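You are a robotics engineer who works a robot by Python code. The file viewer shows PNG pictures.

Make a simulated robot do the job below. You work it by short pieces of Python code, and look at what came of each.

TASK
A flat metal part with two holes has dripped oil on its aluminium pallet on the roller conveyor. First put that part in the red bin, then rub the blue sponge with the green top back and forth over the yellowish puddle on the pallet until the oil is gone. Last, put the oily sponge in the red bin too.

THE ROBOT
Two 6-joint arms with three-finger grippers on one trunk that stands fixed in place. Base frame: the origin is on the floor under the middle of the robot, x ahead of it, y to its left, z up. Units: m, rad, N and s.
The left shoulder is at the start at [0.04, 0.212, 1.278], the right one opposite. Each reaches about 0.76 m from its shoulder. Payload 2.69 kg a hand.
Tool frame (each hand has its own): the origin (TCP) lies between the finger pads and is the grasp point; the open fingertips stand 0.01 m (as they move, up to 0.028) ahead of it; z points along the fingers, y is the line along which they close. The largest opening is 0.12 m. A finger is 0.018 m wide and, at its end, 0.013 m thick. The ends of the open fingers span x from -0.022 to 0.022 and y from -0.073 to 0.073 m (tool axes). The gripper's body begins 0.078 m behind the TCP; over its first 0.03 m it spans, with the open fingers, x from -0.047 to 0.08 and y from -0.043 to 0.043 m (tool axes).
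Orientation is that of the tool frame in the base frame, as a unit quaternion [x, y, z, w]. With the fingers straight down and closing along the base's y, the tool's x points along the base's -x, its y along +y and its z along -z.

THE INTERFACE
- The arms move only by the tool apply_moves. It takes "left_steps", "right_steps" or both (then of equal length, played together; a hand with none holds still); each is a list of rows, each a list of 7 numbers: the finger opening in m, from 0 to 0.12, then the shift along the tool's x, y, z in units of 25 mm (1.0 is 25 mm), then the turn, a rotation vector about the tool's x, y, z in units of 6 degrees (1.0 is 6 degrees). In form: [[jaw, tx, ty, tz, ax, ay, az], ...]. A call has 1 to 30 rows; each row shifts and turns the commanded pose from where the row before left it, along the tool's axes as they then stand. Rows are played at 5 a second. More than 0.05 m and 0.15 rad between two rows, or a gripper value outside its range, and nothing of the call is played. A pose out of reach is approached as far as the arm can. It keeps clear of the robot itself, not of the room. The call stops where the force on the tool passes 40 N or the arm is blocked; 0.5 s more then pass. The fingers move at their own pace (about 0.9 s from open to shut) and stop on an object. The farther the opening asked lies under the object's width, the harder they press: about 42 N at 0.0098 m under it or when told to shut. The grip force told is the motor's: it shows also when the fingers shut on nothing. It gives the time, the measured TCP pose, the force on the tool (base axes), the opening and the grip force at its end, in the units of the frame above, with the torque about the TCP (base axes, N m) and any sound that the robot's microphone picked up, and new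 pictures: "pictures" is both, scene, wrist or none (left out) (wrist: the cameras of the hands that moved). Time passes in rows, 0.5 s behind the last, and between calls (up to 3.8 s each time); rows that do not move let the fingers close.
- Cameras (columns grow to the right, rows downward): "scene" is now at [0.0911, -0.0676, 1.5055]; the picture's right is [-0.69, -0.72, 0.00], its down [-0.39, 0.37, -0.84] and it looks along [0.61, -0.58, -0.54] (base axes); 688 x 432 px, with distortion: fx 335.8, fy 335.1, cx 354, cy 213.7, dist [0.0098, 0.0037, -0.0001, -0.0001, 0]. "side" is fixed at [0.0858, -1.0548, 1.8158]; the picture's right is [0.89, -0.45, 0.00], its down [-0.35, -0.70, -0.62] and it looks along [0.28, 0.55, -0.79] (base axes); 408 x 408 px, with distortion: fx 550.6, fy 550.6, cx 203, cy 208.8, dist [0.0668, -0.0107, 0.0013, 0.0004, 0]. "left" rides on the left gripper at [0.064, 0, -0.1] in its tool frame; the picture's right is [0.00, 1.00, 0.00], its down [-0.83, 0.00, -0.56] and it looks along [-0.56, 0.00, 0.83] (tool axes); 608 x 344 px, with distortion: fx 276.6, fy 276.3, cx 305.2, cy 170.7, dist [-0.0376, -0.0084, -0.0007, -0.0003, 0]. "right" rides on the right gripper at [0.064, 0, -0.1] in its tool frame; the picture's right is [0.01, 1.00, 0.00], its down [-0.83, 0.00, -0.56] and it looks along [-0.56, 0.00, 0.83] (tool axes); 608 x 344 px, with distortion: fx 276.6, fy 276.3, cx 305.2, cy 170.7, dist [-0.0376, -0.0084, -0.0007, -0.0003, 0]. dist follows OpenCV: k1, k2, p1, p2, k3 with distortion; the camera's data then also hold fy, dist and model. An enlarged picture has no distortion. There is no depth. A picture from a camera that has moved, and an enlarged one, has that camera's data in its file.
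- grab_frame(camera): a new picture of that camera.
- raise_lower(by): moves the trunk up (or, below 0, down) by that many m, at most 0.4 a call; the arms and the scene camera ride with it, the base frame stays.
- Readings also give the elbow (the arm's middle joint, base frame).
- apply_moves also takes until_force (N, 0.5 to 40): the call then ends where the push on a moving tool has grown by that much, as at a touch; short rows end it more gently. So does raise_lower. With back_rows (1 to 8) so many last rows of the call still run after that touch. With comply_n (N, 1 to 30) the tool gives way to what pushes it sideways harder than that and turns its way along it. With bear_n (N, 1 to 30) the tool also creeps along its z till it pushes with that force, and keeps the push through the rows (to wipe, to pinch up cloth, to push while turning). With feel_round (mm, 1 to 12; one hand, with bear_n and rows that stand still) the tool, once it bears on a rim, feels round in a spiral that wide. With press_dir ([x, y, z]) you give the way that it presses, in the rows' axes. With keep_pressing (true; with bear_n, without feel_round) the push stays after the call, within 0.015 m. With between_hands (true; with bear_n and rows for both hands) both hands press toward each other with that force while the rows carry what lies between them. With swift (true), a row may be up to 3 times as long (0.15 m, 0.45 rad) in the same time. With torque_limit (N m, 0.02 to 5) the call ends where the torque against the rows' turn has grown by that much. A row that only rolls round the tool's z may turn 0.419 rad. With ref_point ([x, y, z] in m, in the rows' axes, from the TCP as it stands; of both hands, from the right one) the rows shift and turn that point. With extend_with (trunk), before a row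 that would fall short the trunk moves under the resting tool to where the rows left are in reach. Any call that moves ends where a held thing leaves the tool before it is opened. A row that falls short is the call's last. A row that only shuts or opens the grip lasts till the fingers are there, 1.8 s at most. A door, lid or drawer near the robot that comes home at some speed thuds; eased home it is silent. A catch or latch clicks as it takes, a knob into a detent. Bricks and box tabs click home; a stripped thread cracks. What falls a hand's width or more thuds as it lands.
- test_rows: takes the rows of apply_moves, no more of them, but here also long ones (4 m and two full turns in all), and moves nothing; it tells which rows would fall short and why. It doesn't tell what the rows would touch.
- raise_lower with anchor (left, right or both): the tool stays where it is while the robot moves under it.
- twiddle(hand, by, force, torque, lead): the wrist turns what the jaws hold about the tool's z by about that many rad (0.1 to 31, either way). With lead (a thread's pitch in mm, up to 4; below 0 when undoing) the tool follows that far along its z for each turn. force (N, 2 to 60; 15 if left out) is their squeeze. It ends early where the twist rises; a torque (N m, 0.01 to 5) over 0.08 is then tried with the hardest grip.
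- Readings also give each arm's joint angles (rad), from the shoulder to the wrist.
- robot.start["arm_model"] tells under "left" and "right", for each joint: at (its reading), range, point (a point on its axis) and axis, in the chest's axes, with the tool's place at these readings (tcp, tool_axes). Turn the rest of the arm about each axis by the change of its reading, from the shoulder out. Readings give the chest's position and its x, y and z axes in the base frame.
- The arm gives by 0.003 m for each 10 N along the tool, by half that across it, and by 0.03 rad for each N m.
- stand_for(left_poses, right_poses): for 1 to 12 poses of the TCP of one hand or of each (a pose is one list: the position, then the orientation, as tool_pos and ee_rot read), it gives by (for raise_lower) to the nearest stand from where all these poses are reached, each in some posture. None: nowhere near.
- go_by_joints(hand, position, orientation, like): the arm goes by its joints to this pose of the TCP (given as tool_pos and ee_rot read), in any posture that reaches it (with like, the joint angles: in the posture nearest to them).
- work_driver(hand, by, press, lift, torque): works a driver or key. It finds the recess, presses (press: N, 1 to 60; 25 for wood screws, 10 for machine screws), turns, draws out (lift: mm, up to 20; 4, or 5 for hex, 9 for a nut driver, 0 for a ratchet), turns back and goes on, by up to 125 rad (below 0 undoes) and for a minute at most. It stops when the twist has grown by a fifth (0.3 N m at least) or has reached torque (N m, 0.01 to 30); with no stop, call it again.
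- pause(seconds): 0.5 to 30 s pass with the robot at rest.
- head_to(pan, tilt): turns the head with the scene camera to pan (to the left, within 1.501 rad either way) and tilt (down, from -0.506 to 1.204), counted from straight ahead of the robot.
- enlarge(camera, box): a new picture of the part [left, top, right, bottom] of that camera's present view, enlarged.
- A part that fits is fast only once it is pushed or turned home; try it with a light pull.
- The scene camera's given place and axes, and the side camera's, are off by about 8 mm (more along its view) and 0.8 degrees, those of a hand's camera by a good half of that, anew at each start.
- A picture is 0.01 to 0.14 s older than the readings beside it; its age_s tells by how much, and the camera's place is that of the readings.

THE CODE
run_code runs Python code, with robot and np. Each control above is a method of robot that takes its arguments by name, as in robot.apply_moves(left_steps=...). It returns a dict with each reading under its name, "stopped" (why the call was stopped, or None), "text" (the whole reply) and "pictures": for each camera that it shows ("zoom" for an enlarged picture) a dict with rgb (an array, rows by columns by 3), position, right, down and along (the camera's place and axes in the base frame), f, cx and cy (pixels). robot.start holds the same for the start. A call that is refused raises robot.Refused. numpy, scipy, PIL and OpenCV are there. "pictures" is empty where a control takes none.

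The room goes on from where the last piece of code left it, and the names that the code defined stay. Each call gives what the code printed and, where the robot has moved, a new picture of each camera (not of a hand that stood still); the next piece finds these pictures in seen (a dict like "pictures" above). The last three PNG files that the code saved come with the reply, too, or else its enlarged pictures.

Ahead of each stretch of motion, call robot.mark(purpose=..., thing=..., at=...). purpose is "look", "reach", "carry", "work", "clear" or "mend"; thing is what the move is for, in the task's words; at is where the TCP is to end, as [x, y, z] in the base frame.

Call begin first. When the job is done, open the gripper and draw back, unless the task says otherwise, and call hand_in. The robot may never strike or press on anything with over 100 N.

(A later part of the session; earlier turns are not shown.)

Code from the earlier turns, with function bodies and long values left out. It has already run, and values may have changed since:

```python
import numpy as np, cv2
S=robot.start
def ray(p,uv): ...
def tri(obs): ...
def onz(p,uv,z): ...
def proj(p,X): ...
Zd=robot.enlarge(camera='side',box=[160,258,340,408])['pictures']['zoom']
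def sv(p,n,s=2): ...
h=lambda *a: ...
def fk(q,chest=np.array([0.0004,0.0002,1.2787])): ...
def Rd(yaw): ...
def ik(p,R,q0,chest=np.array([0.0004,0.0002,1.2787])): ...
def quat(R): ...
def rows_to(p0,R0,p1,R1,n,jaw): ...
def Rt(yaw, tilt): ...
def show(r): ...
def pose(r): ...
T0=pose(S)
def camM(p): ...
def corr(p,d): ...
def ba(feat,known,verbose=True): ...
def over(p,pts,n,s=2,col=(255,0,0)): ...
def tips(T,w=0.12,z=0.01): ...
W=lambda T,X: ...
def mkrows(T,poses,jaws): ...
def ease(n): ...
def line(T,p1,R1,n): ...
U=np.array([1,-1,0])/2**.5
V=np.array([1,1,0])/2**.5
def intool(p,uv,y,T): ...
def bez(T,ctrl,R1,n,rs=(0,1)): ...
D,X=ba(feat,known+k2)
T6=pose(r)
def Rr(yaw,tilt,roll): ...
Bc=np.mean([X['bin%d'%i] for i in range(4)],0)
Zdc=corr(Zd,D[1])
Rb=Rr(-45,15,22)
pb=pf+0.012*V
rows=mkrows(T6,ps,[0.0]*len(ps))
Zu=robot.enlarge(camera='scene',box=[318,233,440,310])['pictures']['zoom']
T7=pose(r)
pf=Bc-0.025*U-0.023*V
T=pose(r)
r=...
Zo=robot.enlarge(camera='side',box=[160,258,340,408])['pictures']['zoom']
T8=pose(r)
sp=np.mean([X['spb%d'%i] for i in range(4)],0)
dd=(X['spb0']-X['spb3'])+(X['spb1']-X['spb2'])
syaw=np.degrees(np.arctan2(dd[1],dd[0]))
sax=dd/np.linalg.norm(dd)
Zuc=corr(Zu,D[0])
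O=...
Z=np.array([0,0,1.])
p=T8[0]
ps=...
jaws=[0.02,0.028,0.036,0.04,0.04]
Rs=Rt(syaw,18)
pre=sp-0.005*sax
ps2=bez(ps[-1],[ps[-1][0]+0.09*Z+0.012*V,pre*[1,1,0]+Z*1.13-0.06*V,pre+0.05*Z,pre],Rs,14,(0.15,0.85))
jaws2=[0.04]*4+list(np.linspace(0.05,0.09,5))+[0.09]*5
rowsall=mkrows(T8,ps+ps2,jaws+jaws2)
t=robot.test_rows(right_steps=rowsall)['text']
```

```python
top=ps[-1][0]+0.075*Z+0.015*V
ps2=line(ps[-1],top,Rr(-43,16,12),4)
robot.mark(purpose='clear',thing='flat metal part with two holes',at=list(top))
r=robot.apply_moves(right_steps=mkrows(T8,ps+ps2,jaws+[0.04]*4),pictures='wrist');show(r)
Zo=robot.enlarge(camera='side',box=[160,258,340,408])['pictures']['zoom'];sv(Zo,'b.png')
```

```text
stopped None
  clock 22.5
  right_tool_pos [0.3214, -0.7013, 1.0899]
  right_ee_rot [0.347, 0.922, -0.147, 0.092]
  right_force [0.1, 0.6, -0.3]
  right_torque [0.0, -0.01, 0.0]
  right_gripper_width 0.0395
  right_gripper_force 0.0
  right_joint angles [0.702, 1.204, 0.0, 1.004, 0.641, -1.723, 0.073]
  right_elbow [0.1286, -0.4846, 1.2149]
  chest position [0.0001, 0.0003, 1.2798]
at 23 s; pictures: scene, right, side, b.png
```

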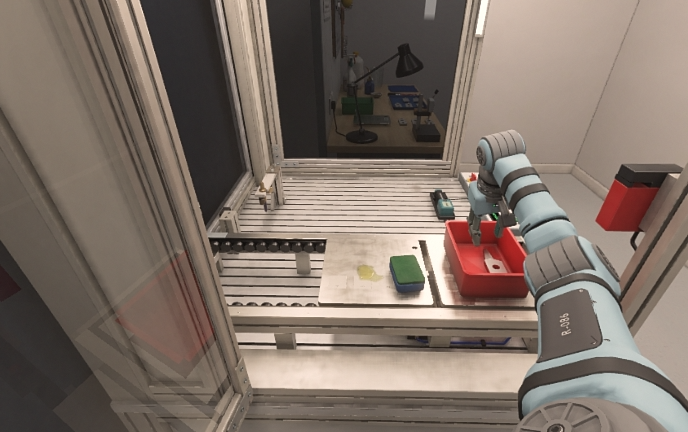

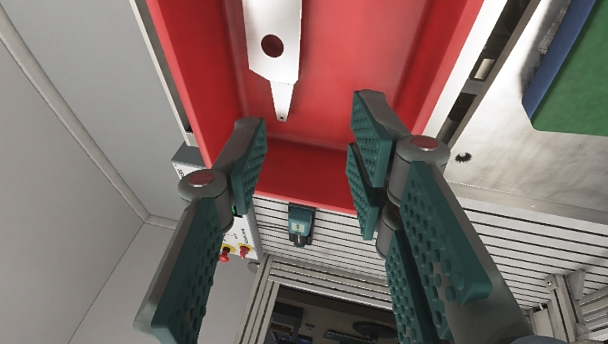

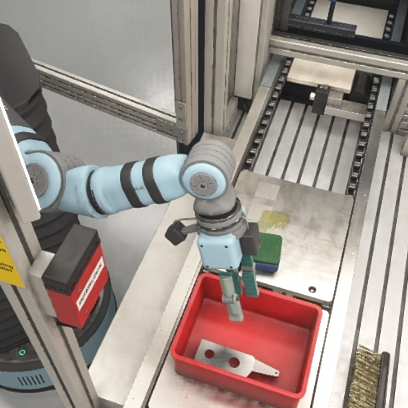

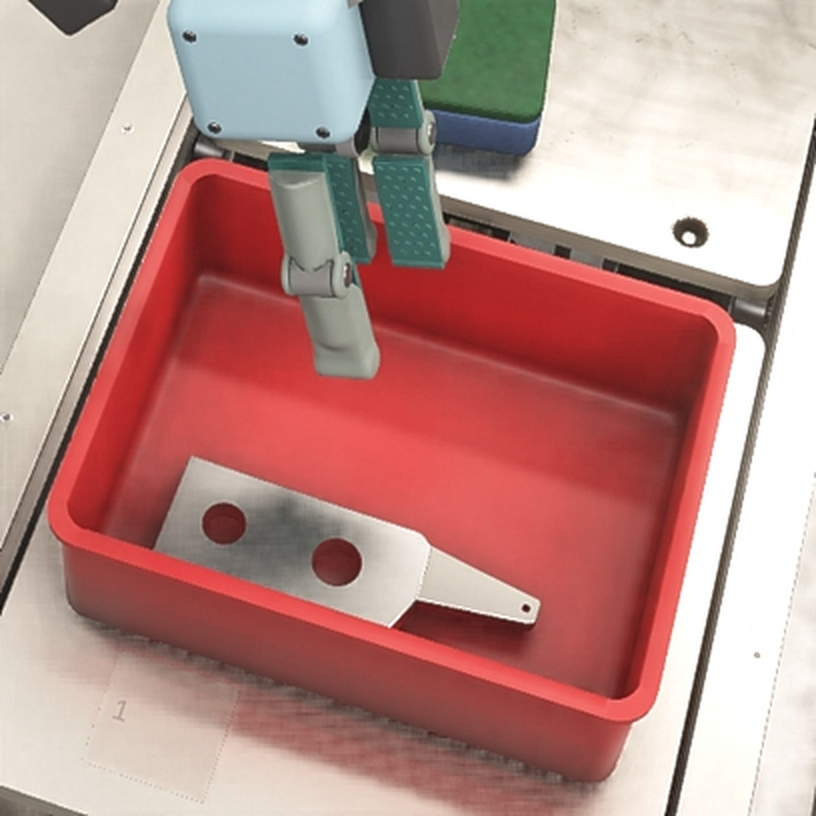

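```python
T9=pose(r)
gs=sp-0.003*sax;gs[2]=0.9865
robot.mark(purpose='reach',thing='blue sponge with the green top',at=list(gs))
ps=bez(T9,[T9[0]+0.06*V+0.02*Z,gs*[1,1,0]+1.12*Z,gs*[1,1,0]+1.09*Z,gs+0.05*Z,gs],Rs,13,(0.0,0.65))
for q_,R in ps: print(q_,round((q_-Bc)@V,3),round((q_-gs)@V,3))
rows=mkrows(T9,ps,list(np.linspace(0.05,0.092,5))+[0.092]*8)
t=robot.test_rows(right_steps=rows)['text'];print(t)
if t.startswith('every'):
    r=robot.apply_moves(right_steps=rows,pictures='wrist');show(r)
Zo=robot.enlarge(camera='side',box=[205,190,315,300])['pictures']['zoom'];sv(Zo,'b.png')
```

```text
[ 0.3277 -0.6949  1.0927] 0.032 -0.158
[ 0.3371 -0.6848  1.0963] 0.045 -0.144
[ 0.3493 -0.6714  1.1001] 0.063 -0.126
[ 0.3639 -0.6549  1.1033] 0.085 -0.104
[ 0.3802 -0.636   1.1049] 0.11 -0.079
[ 0.3973 -0.6156  1.1031] 0.137 -0.052
[ 0.4137 -0.5958  1.0943] 0.162 -0.027
[ 0.425  -0.582   1.0748] 0.18 -0.009
[ 0.4293 -0.5766  1.0509] 0.187 -0.002
[ 0.4305 -0.5752  1.0287] 0.189 -0.0
[ 0.4307 -0.5749  1.0102] 0.189 -0.0
[ 0.4307 -0.5749  0.9959] 0.189 -0.0
[ 0.4307 -0.5749  0.9865] 0.189 0.0
every row is in reach
stopped None
  clock 25.5
  right_tool_pos [0.4277, -0.5785, 0.986]
  right_ee_rot [0.317, 0.935, -0.052, 0.148]
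  right_force [-0.2, 0.1, 0.3]
  right_torque [-0.02, -0.02, 0.03]
  right_gripper_width 0.0922
  right_gripper_force 0.0
  right_joint angles [0.555, 0.918, 0.0, 1.194, 0.675, -1.58, 0.325]
  right_elbow [0.1546, -0.4463, 1.1403]
  chest position [0.0002, 0.0002, 1.2798]
at 26 s; pictures: scene, right, side, b.png
```

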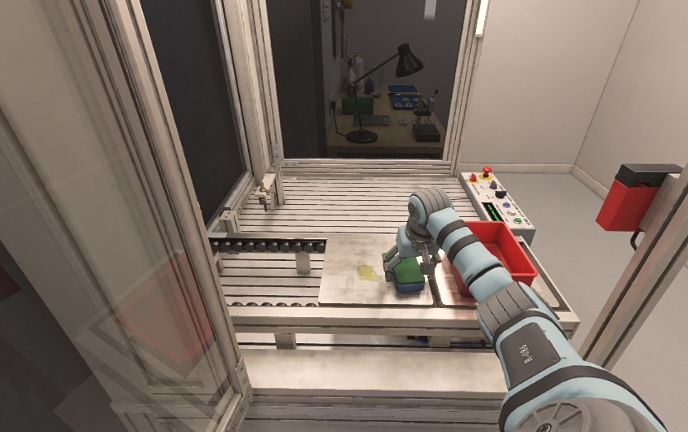

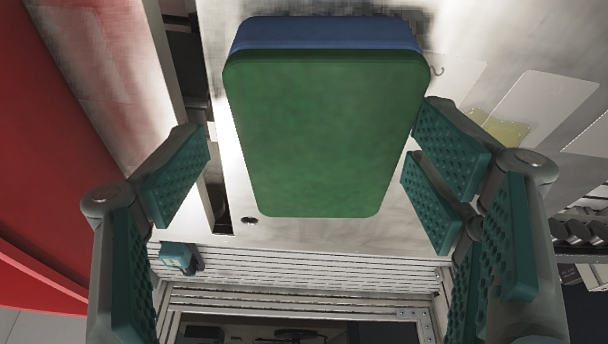

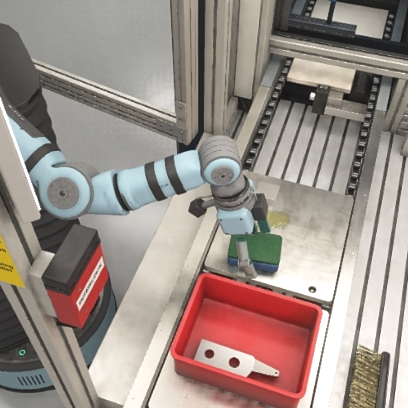

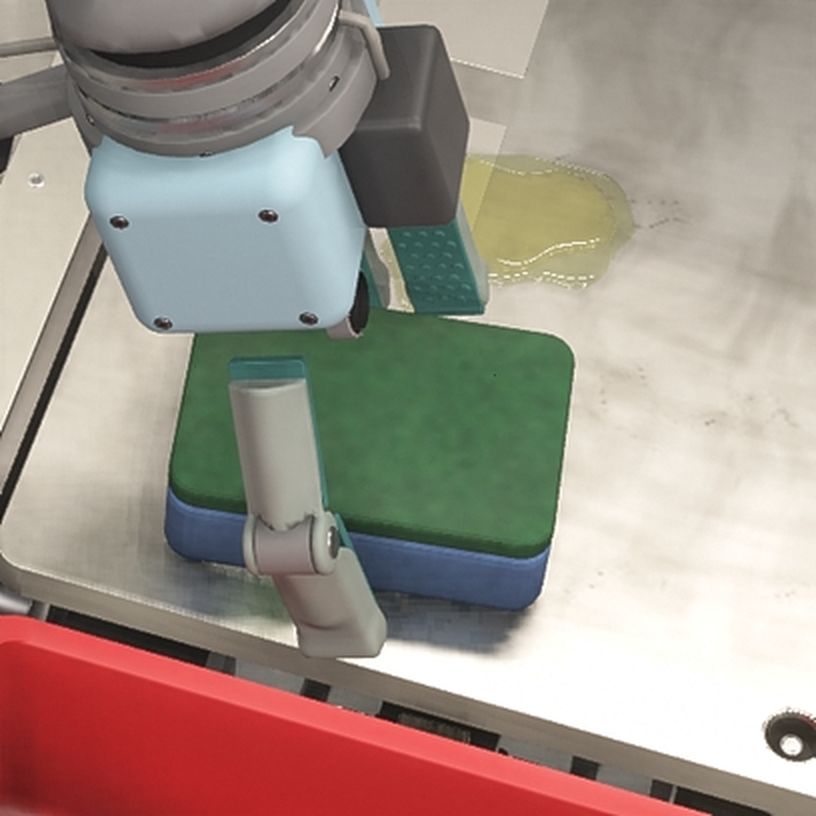

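```python
def now():
    p=robot.grab_frame(camera='right')
    return p
gf=now();print(list(gf.keys()))
def pose_from_cam(pc):
    # tool pose from the hand camera's given place
    M=camM(pc);U_,_,Vt=np.linalg.svd(M);M=U_@Vt
    M0=camM(S['pictures']['right']);U_,_,Vt=np.linalg.svd(M0);M0=U_@Vt
    Rc=T0[1].T@M0;tc=T0[1].T@(S['pictures']['right']['position']-T0[0])
    R=M@Rc.T;return np.array(pc['position'])-R@tc,R
Tn=pose_from_cam(gf['pictures']['right']);print(Tn[0],pose(r)[0])
T=pose(r)
tgt=gs.copy();tgt[2]=0.9852
r=robot.apply_moves(right_steps=mkrows(T,[((T[0]+tgt)/2,T[1]),(tgt,T[1]),(tgt,T[1]),(tgt,T[1])],[0.08,0.07,0.053,0.053]),pictures='wrist');show(r)
Zo=robot.enlarge(camera='side',box=[205,190,315,300])['pictures']['zoom'];sv(Zo,'b.png')
```

```text
['stopped', 'text', 'taken', 'pictures']
[ 0.4255 -0.5768  0.9863] [ 0.4277 -0.5785  0.986 ]
stopped None
  clock 26.9
  right_tool_pos [0.4318, -0.5739, 0.9859]
  right_ee_rot [0.317, 0.935, -0.052, 0.148]
  right_force [-0.1, -0.3, 1.5]
  right_torque [0.0, 0.02, 0.02]
  right_gripper_width 0.0543
  right_gripper_force 5.4
  right_joint angles [0.578, 0.897, 0.0, 1.18, 0.651, -1.585, 0.318]
  right_elbow [0.1638, -0.4391, 1.141]
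  chest position [0.0001, 0.0005, 1.2798]
at 27 s; pictures: scene, right, side, b.png
```

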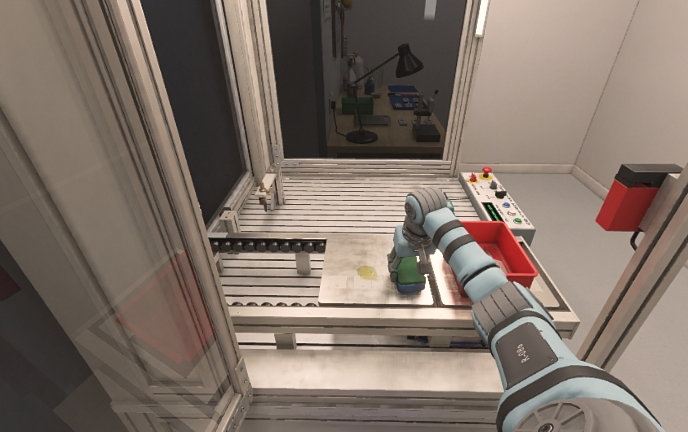

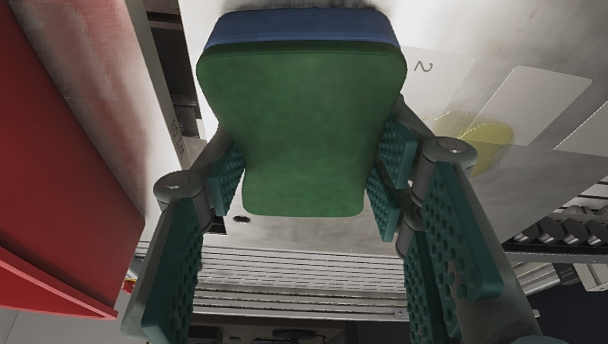

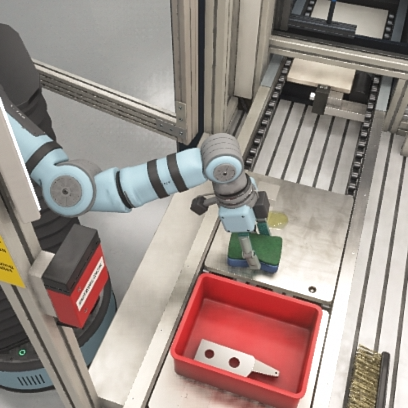

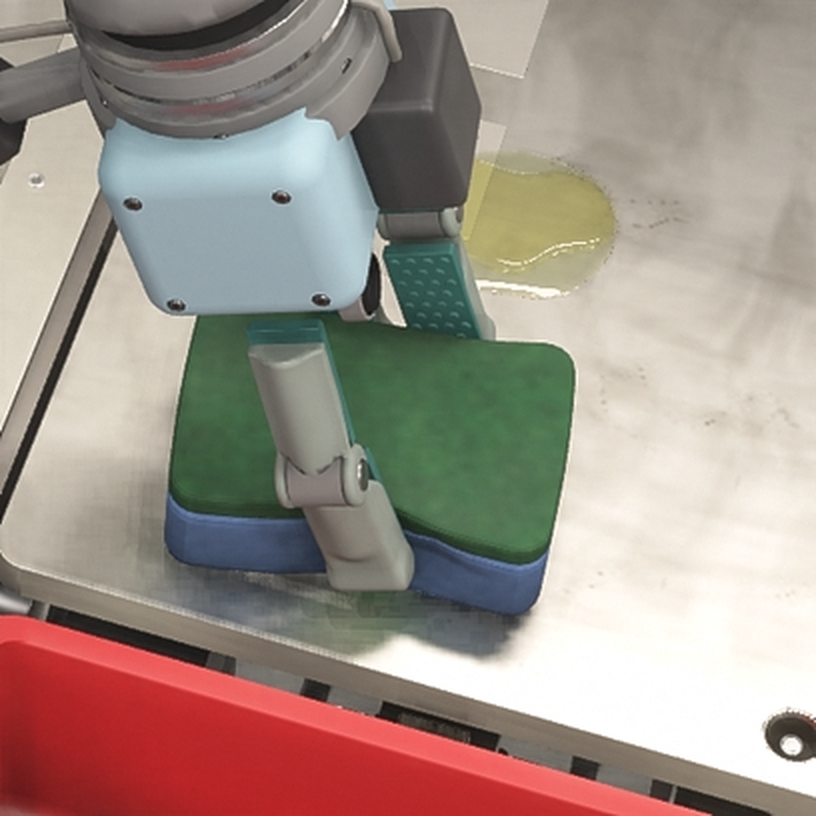

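```python
r=robot.apply_moves(right_steps=[[0.04,0,0,0,0,0,0]],pictures='wrist');show(r)
Zo=robot.enlarge(camera='side',box=[205,190,315,300])['pictures']['zoom'];sv(Zo,'b.png')
Zv=robot.enlarge(camera='scene',box=[318,233,440,310])['pictures']['zoom'];sv(Zv,'a.png')
```

```text
stopped None
  clock 27.7
  right_tool_pos [0.4331, -0.5729, 0.9857]
  right_ee_rot [0.316, 0.935, -0.053, 0.149]
  right_force [0.0, 0.2, 3.0]
  right_torque [0.01, -0.03, 0.01]
  right_gripper_width 0.0425
  right_gripper_force 8.8
  right_joint angles [0.576, 0.897, 0.0, 1.183, 0.651, -1.585, 0.321]
  right_elbow [0.1638, -0.4391, 1.141]
  chest position [-0.0003, 0.0005, 1.2795]
at 28 s; pictures: scene, right, side, b.png, a.png
```

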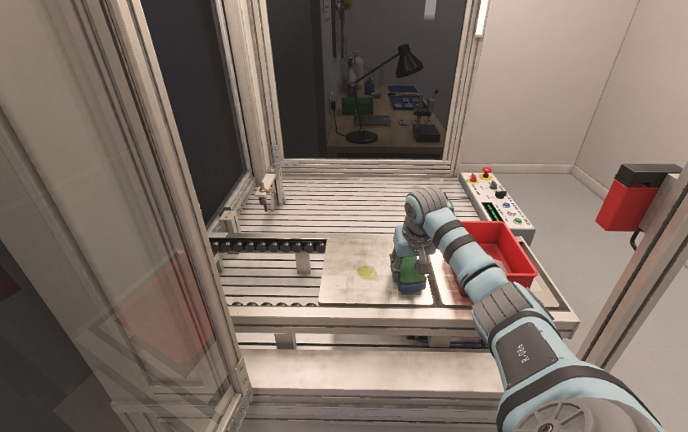

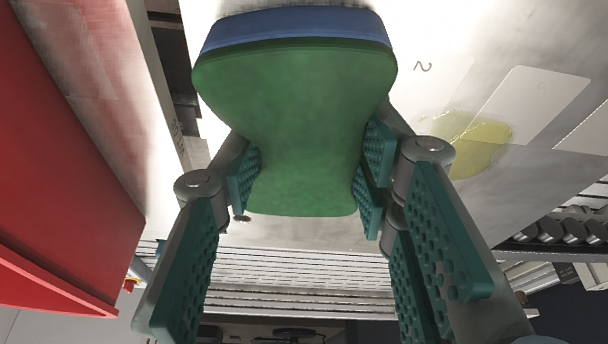

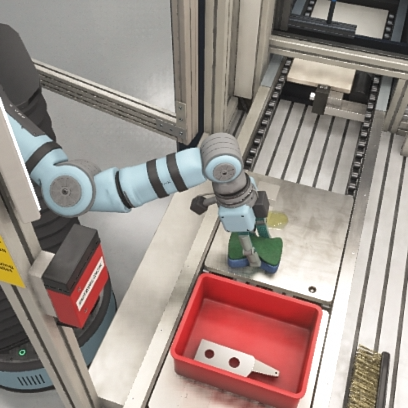

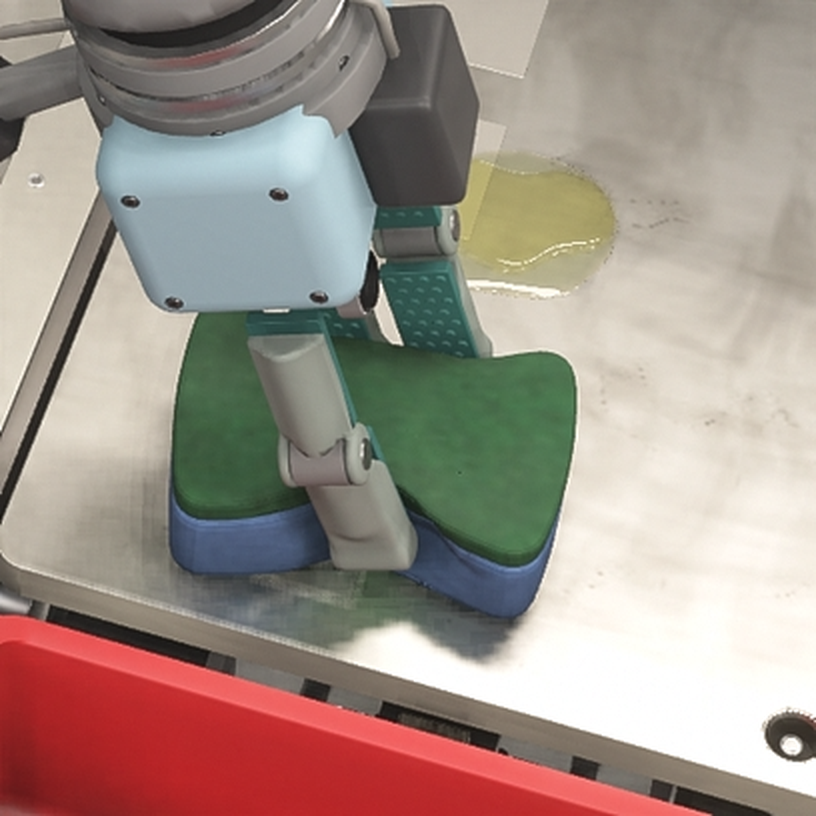

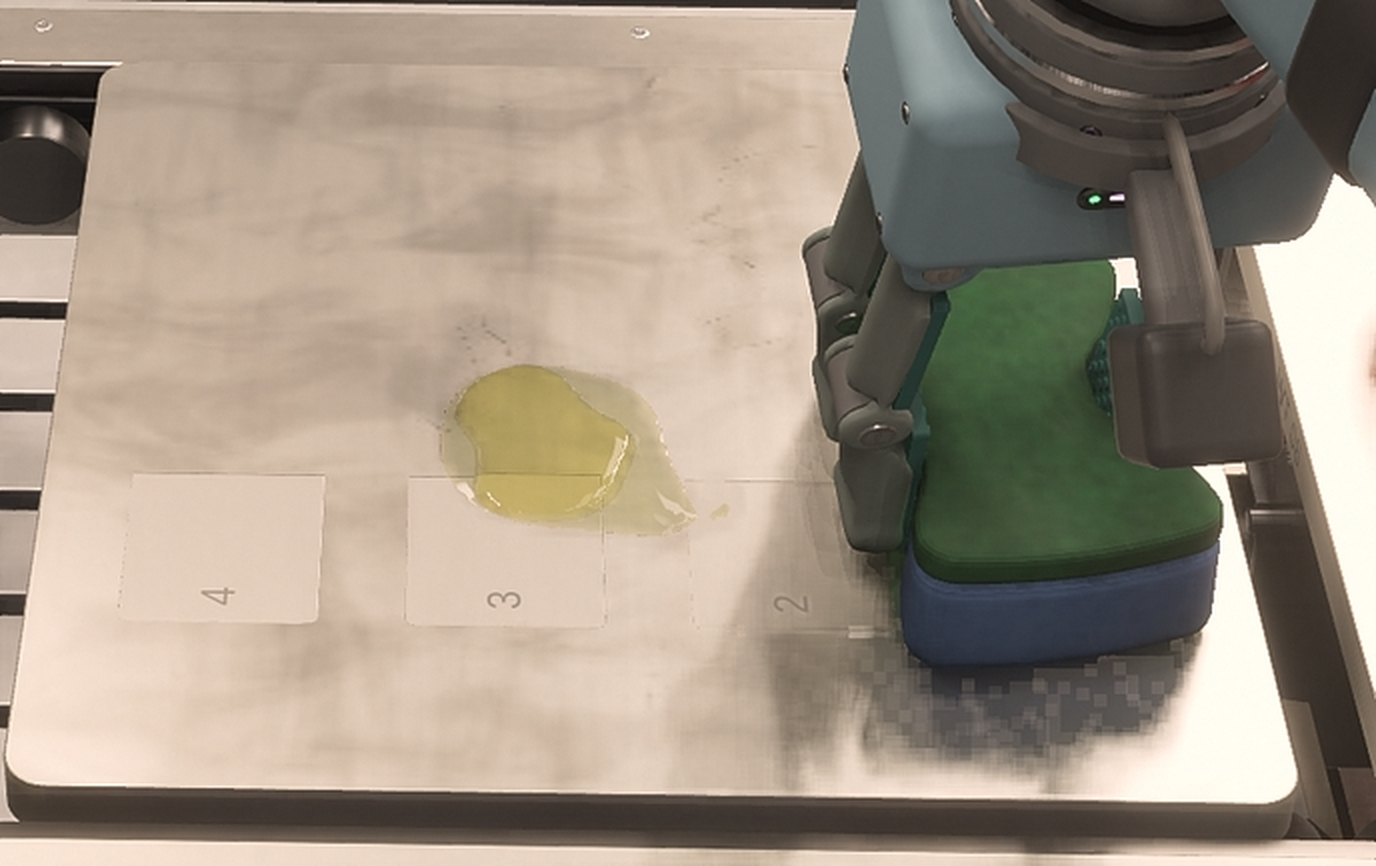

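```python
T=pose(r);Rw=T[1].copy();pd=list(Rw.T@np.array([0,0,-1.]))
uv=lambda u,v,z:u*U+v*V+z*Z
print(T[0]@U,T[0]@V)
robot.mark(purpose='work',thing='blue sponge on the yellowish puddle',at=list(uv(0.727,-0.01,0.984)))
ps=line(T,uv(0.722,-0.066,T[0][2]),Rw,3)
r=robot.apply_moves(right_steps=mkrows(T,ps,[0.04]*3),bear_n=5,press_dir=pd,pictures='wrist');show(r);print(r['text'][-400:])
Zo=robot.enlarge(camera='side',box=[205,170,365,310])['pictures']['zoom'];sv(Zo,'b.png')
Zv=robot.enlarge(camera='scene',box=[318,233,440,310])['pictures']['zoom'];sv(Zv,'a.png')
```

```text
0.7113494218736668 -0.09885352800987929
stopped None
  clock 28.8
  right_tool_pos [0.4601, -0.5593, 0.9859]
  right_ee_rot [0.317, 0.935, -0.055, 0.148]
  right_force [-2.3, -0.6, 3.7]
  right_torque [-0.02, 0.08, 0.0]
  right_gripper_width 0.0425
  right_gripper_force 8.7
  right_joint angles [0.709, 0.785, 0.0, 1.075, 0.503, -1.595, 0.274]
  right_elbow [0.1983, -0.4154, 1.1391]
  chest position [-0.0004, 0.0003, 1.2788]
ght_gripper_force: 8.7
right_joint angles: [0.709, 0.785, 0.0, 1.075, 0.503, -1.595, 0.274]
right_elbow: [0.1983, -0.4154, 1.1391]
right joints allow a turn about the tool's z of: [2.618, -3.142]
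trunk travel left (down, up): [-0.406, 0.091]
chest position: [-0.0004, 0.0003, 1.2788]
chest axes: [[1.0, -0.0001, 0.0009], [0.0001, 1.0, -0.0003], [-0.0009, 0.0003, 1.0]]
head pan, tilt: [-0.761, 0.572]
at 29 s; pictures: scene, right, side, b.png, a.png
```

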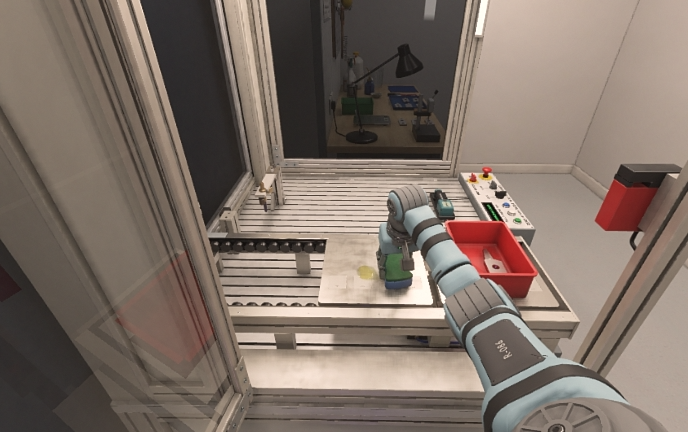

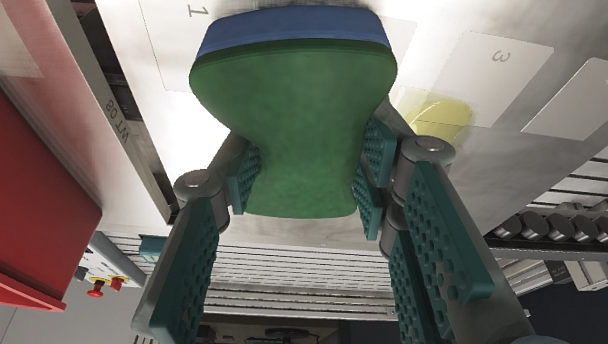

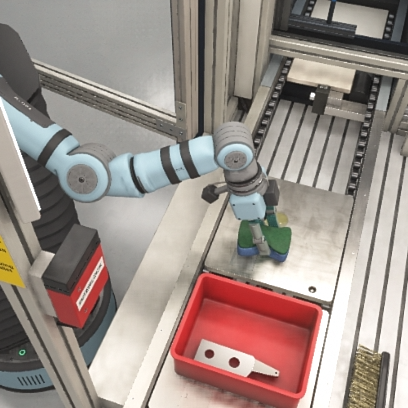

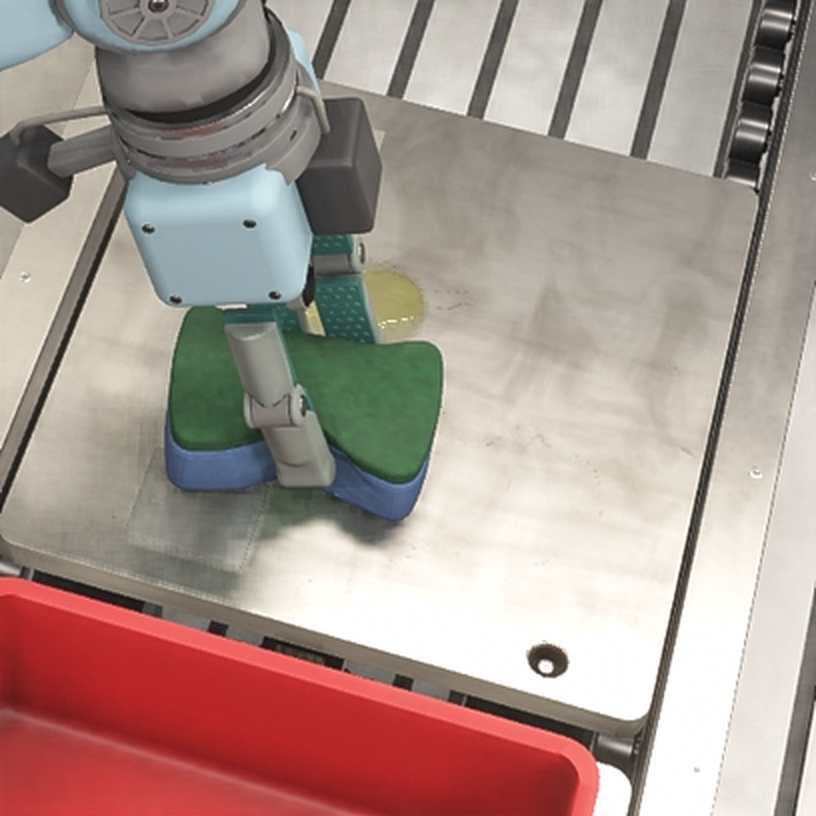

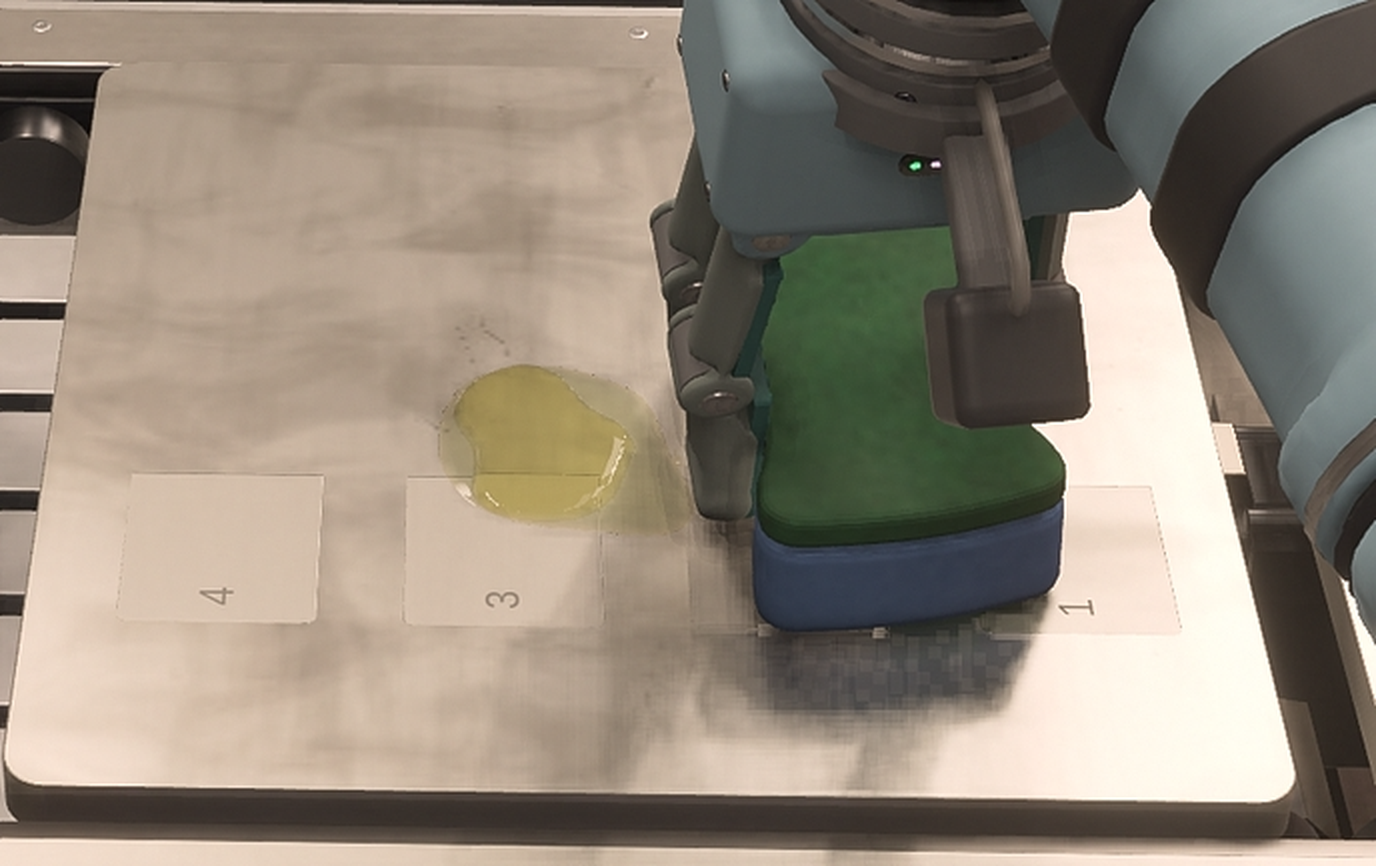

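```python
def strokes(T,pts,n):
    ps=[];cur=(T[0],T[1])
    for (u,v),k in zip(pts,n):
        l=line(cur,uv(u,v,T[0][2]),T[1],k);ps+=l;cur=l[-1]
    return ps
T=pose(r)
ps=strokes(T,[(0.728,0.035),(0.728,-0.05),(0.728,0.035),(0.726,-0.078)],[7,6,6,7])
rows=mkrows(T,ps,[0.04]*len(ps))
t=robot.test_rows(right_steps=rows)['text'];print(t)
if t.startswith('every'):
    robot.mark(purpose='work',thing='blue sponge on the yellowish puddle',at=list(ps[-1][0]))
    r=robot.apply_moves(right_steps=rows,bear_n=5,press_dir=list(T[1].T@np.array([0,0,-1.])),pictures='wrist');show(r)
Zo=robot.enlarge(camera='side',box=[205,170,365,310])['pictures']['zoom'];sv(Zo,'b.png')
Zv=robot.enlarge(camera='scene',box=[318,233,440,310])['pictures']['zoom'];sv(Zv,'a.png')
```

```text
every row is in reach
stopped None
  clock 34.4
  right_tool_pos [0.4613, -0.5669, 0.9837]
  right_ee_rot [0.317, 0.935, -0.052, 0.151]
  right_force [3.0, 1.2, 6.3]
  right_torque [0.06, -0.09, -0.01]
  right_gripper_width 0.0425
  right_gripper_force 8.3
  right_joint angles [0.717, 0.796, 0.0, 1.038, 0.518, -1.566, 0.251]
  right_elbow [0.1972, -0.4186, 1.1431]
  chest position [-0.0021, 0.0016, 1.2793]
at 34 s; pictures: scene, right, side, b.png, a.png
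```

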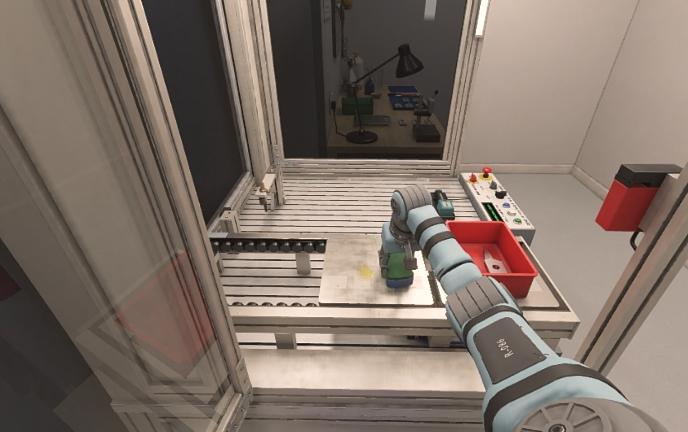

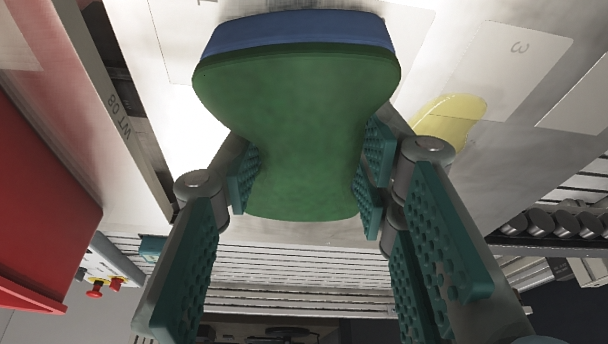

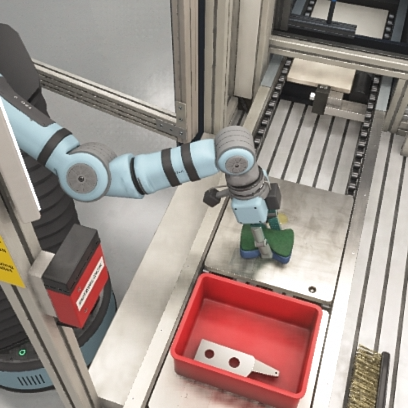

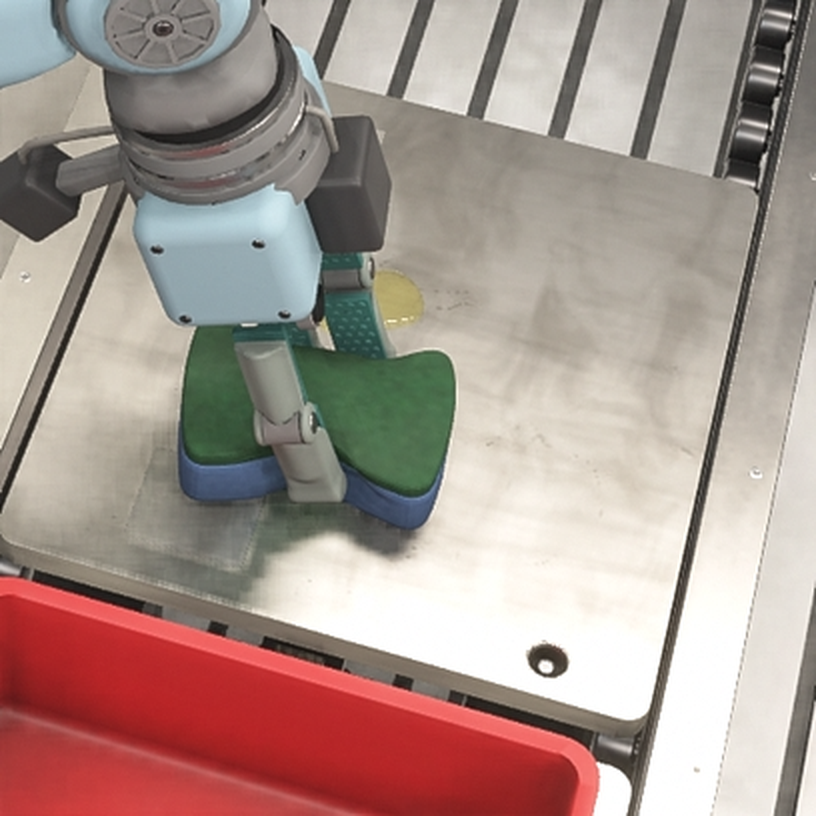

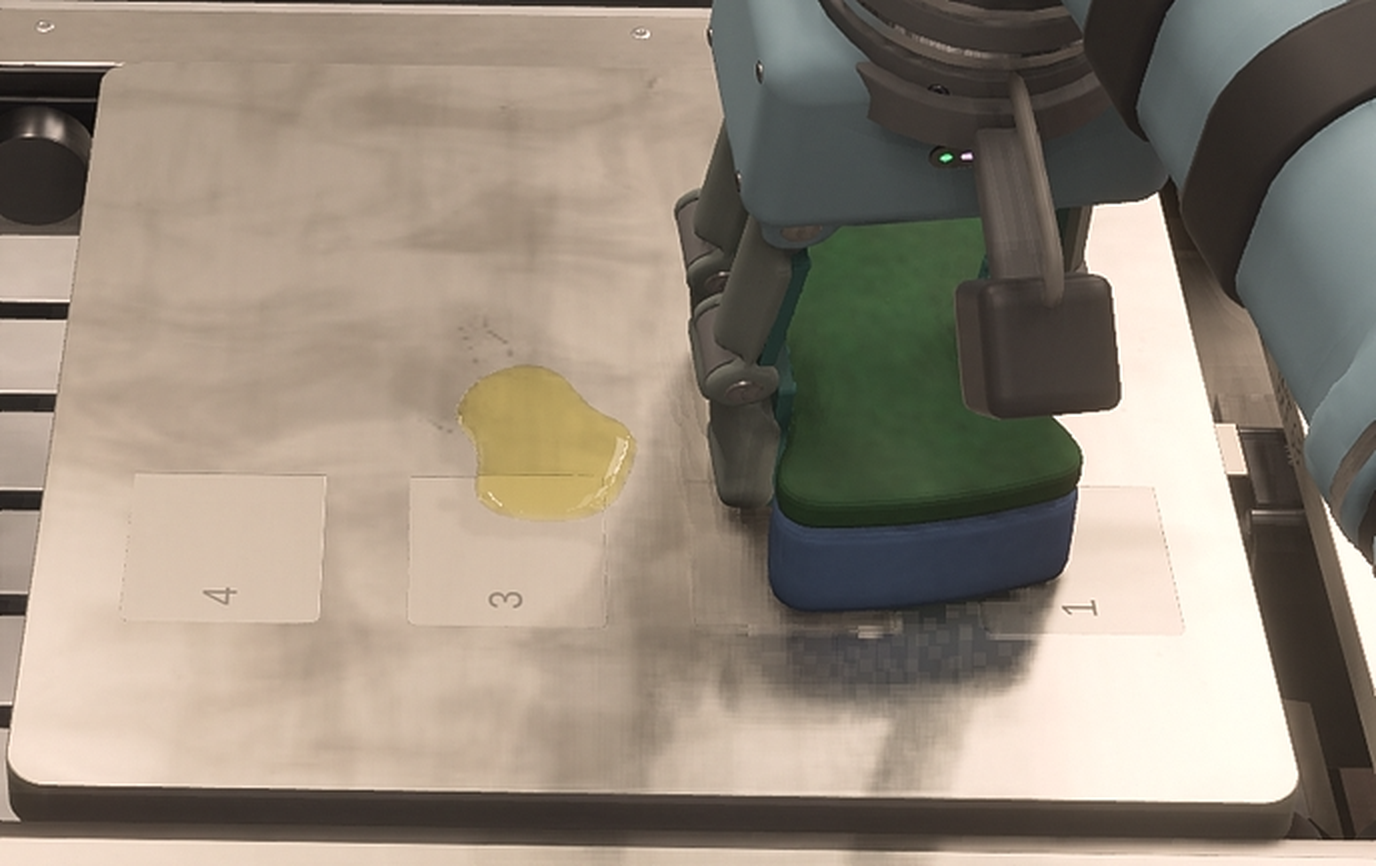

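```python
def yel(p):
    im=p['rgb'].astype(float);a=im[205:230,255:290].mean((0,1));b=im[205:230,170:205].mean((0,1));return a.round(1),b.round(1),round(a[2]/a[0]/(b[2]/b[0]),3)
print(yel(Zv))
T=pose(r)
ps=strokes(T,[(0.729,0.022),(0.729,-0.036),(0.729,0.022),(0.729,-0.036),(0.729,0.022),(0.728,-0.072)],[6,4,4,4,4,6])
rows=mkrows(T,ps,[0.04]*len(ps))
robot.mark(purpose='work',thing='blue sponge on the yellowish puddle',at=list(ps[-1][0]))
r=robot.apply_moves(right_steps=rows,bear_n=6,press_dir=list(T[1].T@np.array([0,0,-1.])),pictures='wrist');show(r)
Zv=robot.enlarge(camera='scene',box=[318,233,440,310])['pictures']['zoom'];sv(Zv,'a.png');print(yel(Zv))
```

```text
(array([184.2, 160.1,  97.7]), array([191.9, 171.7, 152.5]), np.float64(0.667))
stopped None
  clock 40.5
  right_tool_pos [0.4631, -0.5662, 0.9835]
  right_ee_rot [0.315, 0.935, -0.052, 0.152]
  right_force [1.4, 2.2, 6.4]
  right_torque [0.04, -0.05, 0.0]
  right_gripper_width 0.0425
  right_gripper_force 8.9
  right_joint angles [0.726, 0.789, 0.0, 1.026, 0.508, -1.559, 0.244]
  right_elbow [0.1998, -0.4215, 1.1398]
  chest position [-0.002, 0.0015, 1.2793]
(array([184.4, 160.2,  97.6]), array([191.8, 171.7, 152.5]), np.float64(0.666))
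at 41 s; pictures: scene, side, a.png
```

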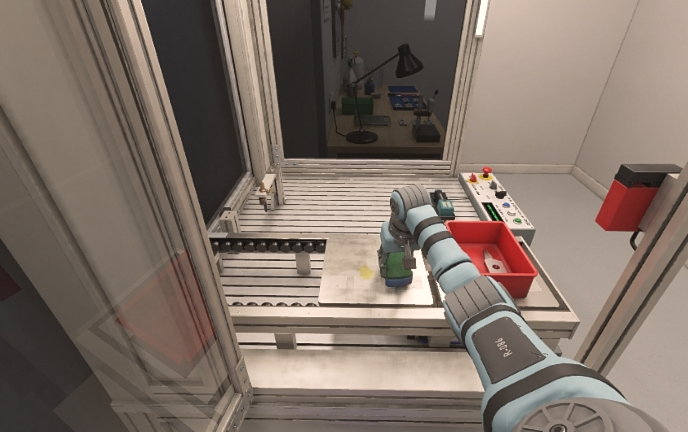

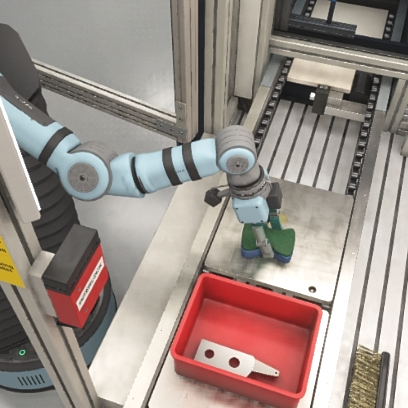

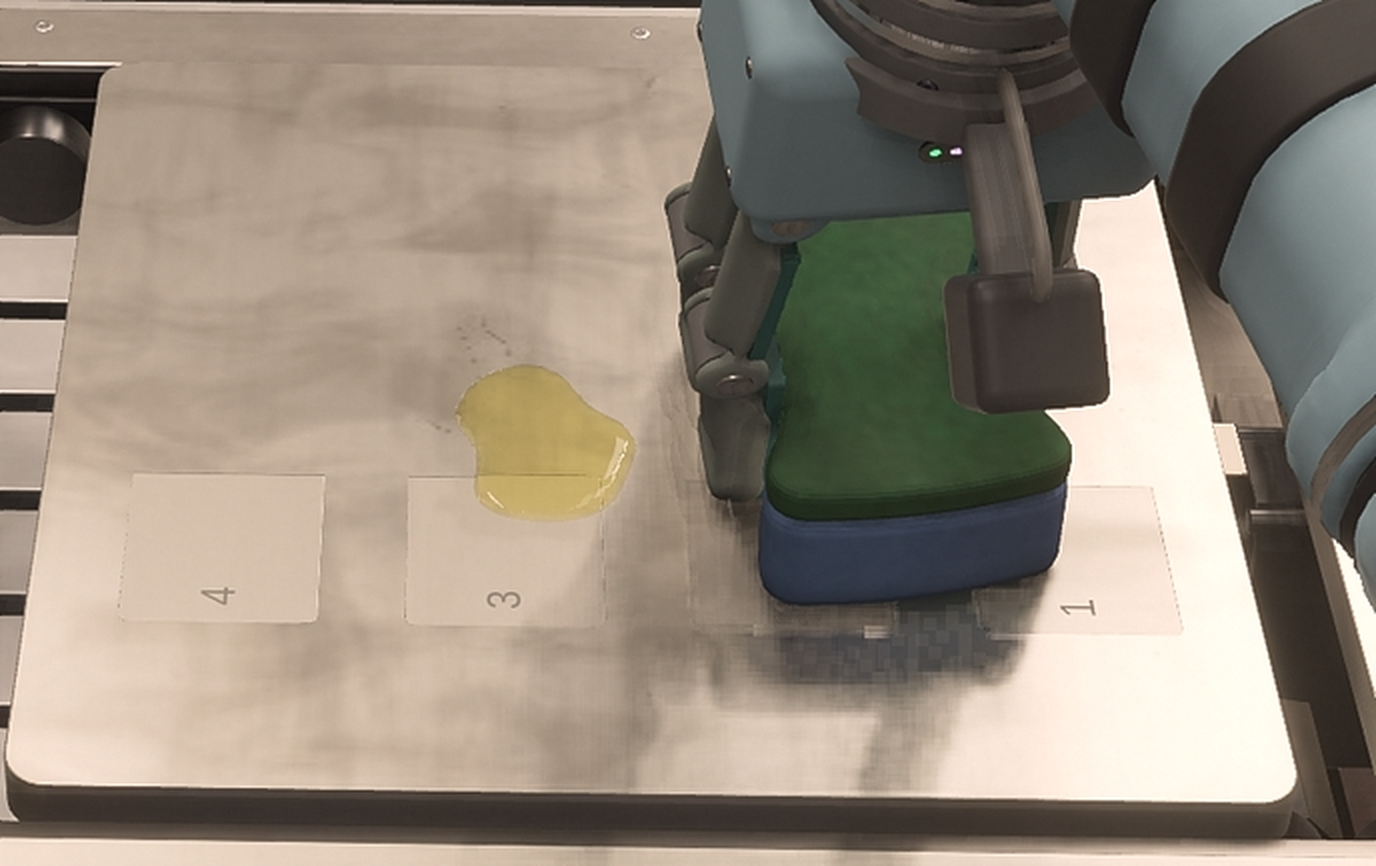

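```python
print(r['text'])
Za1=robot.enlarge(camera='scene',box=[350,255,420,299])['pictures']['zoom'];sv(Za1,'a.png')
Za2=robot.enlarge(camera='side',box=[232,200,302,270])['pictures']['zoom'];sv(Za2,'b.png')
Za3=robot.enlarge(camera='right',box=[170,0,510,192])['pictures']['zoom'];sv(Za3,'c.png')
```

```text
clock: 40.5
left_tool_pos: [0.0516, 0.2692, 0.5984]
left_ee_rot: [0.014, 0.998, 0.037, 0.05]
left_force: [0.3, -0.5, 1.0]
left_torque: [0.04, 0.0, -0.01]
left_gripper_width: 0.1201
left_gripper_force: 0.0
left_joint angles: [-0.583, 0.103, 0.0, 1.251, 0.01, -0.569, 0.024]
left_elbow: [-0.0935, 0.2413, 1.0213]
right_tool_pos: [0.4631, -0.5662, 0.9835]
right_ee_rot: [0.315, 0.935, -0.052, 0.152]
right_force: [1.4, 2.2, 6.4]
right_torque: [0.04, -0.05, 0.0]
right_gripper_width: 0.0425
right_gripper_force: 8.9
right_joint angles: [0.726, 0.789, 0.0, 1.026, 0.508, -1.559, 0.244]
right_elbow: [0.1998, -0.4215, 1.1398]
right joints allow a turn about the tool's z of: [2.618, -3.142]
trunk travel left (down, up): [-0.406, 0.091]
chest position: [-0.002, 0.0015, 1.2793]
chest axes: [[1.0, 0.0, 0.0003], [0.0, 1.0, -0.0008], [-0.0003, 0.0008, 1.0]]
head pan, tilt: [-0.761, 0.572]
at 41 s; pictures: a.png, b.png, c.png
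```

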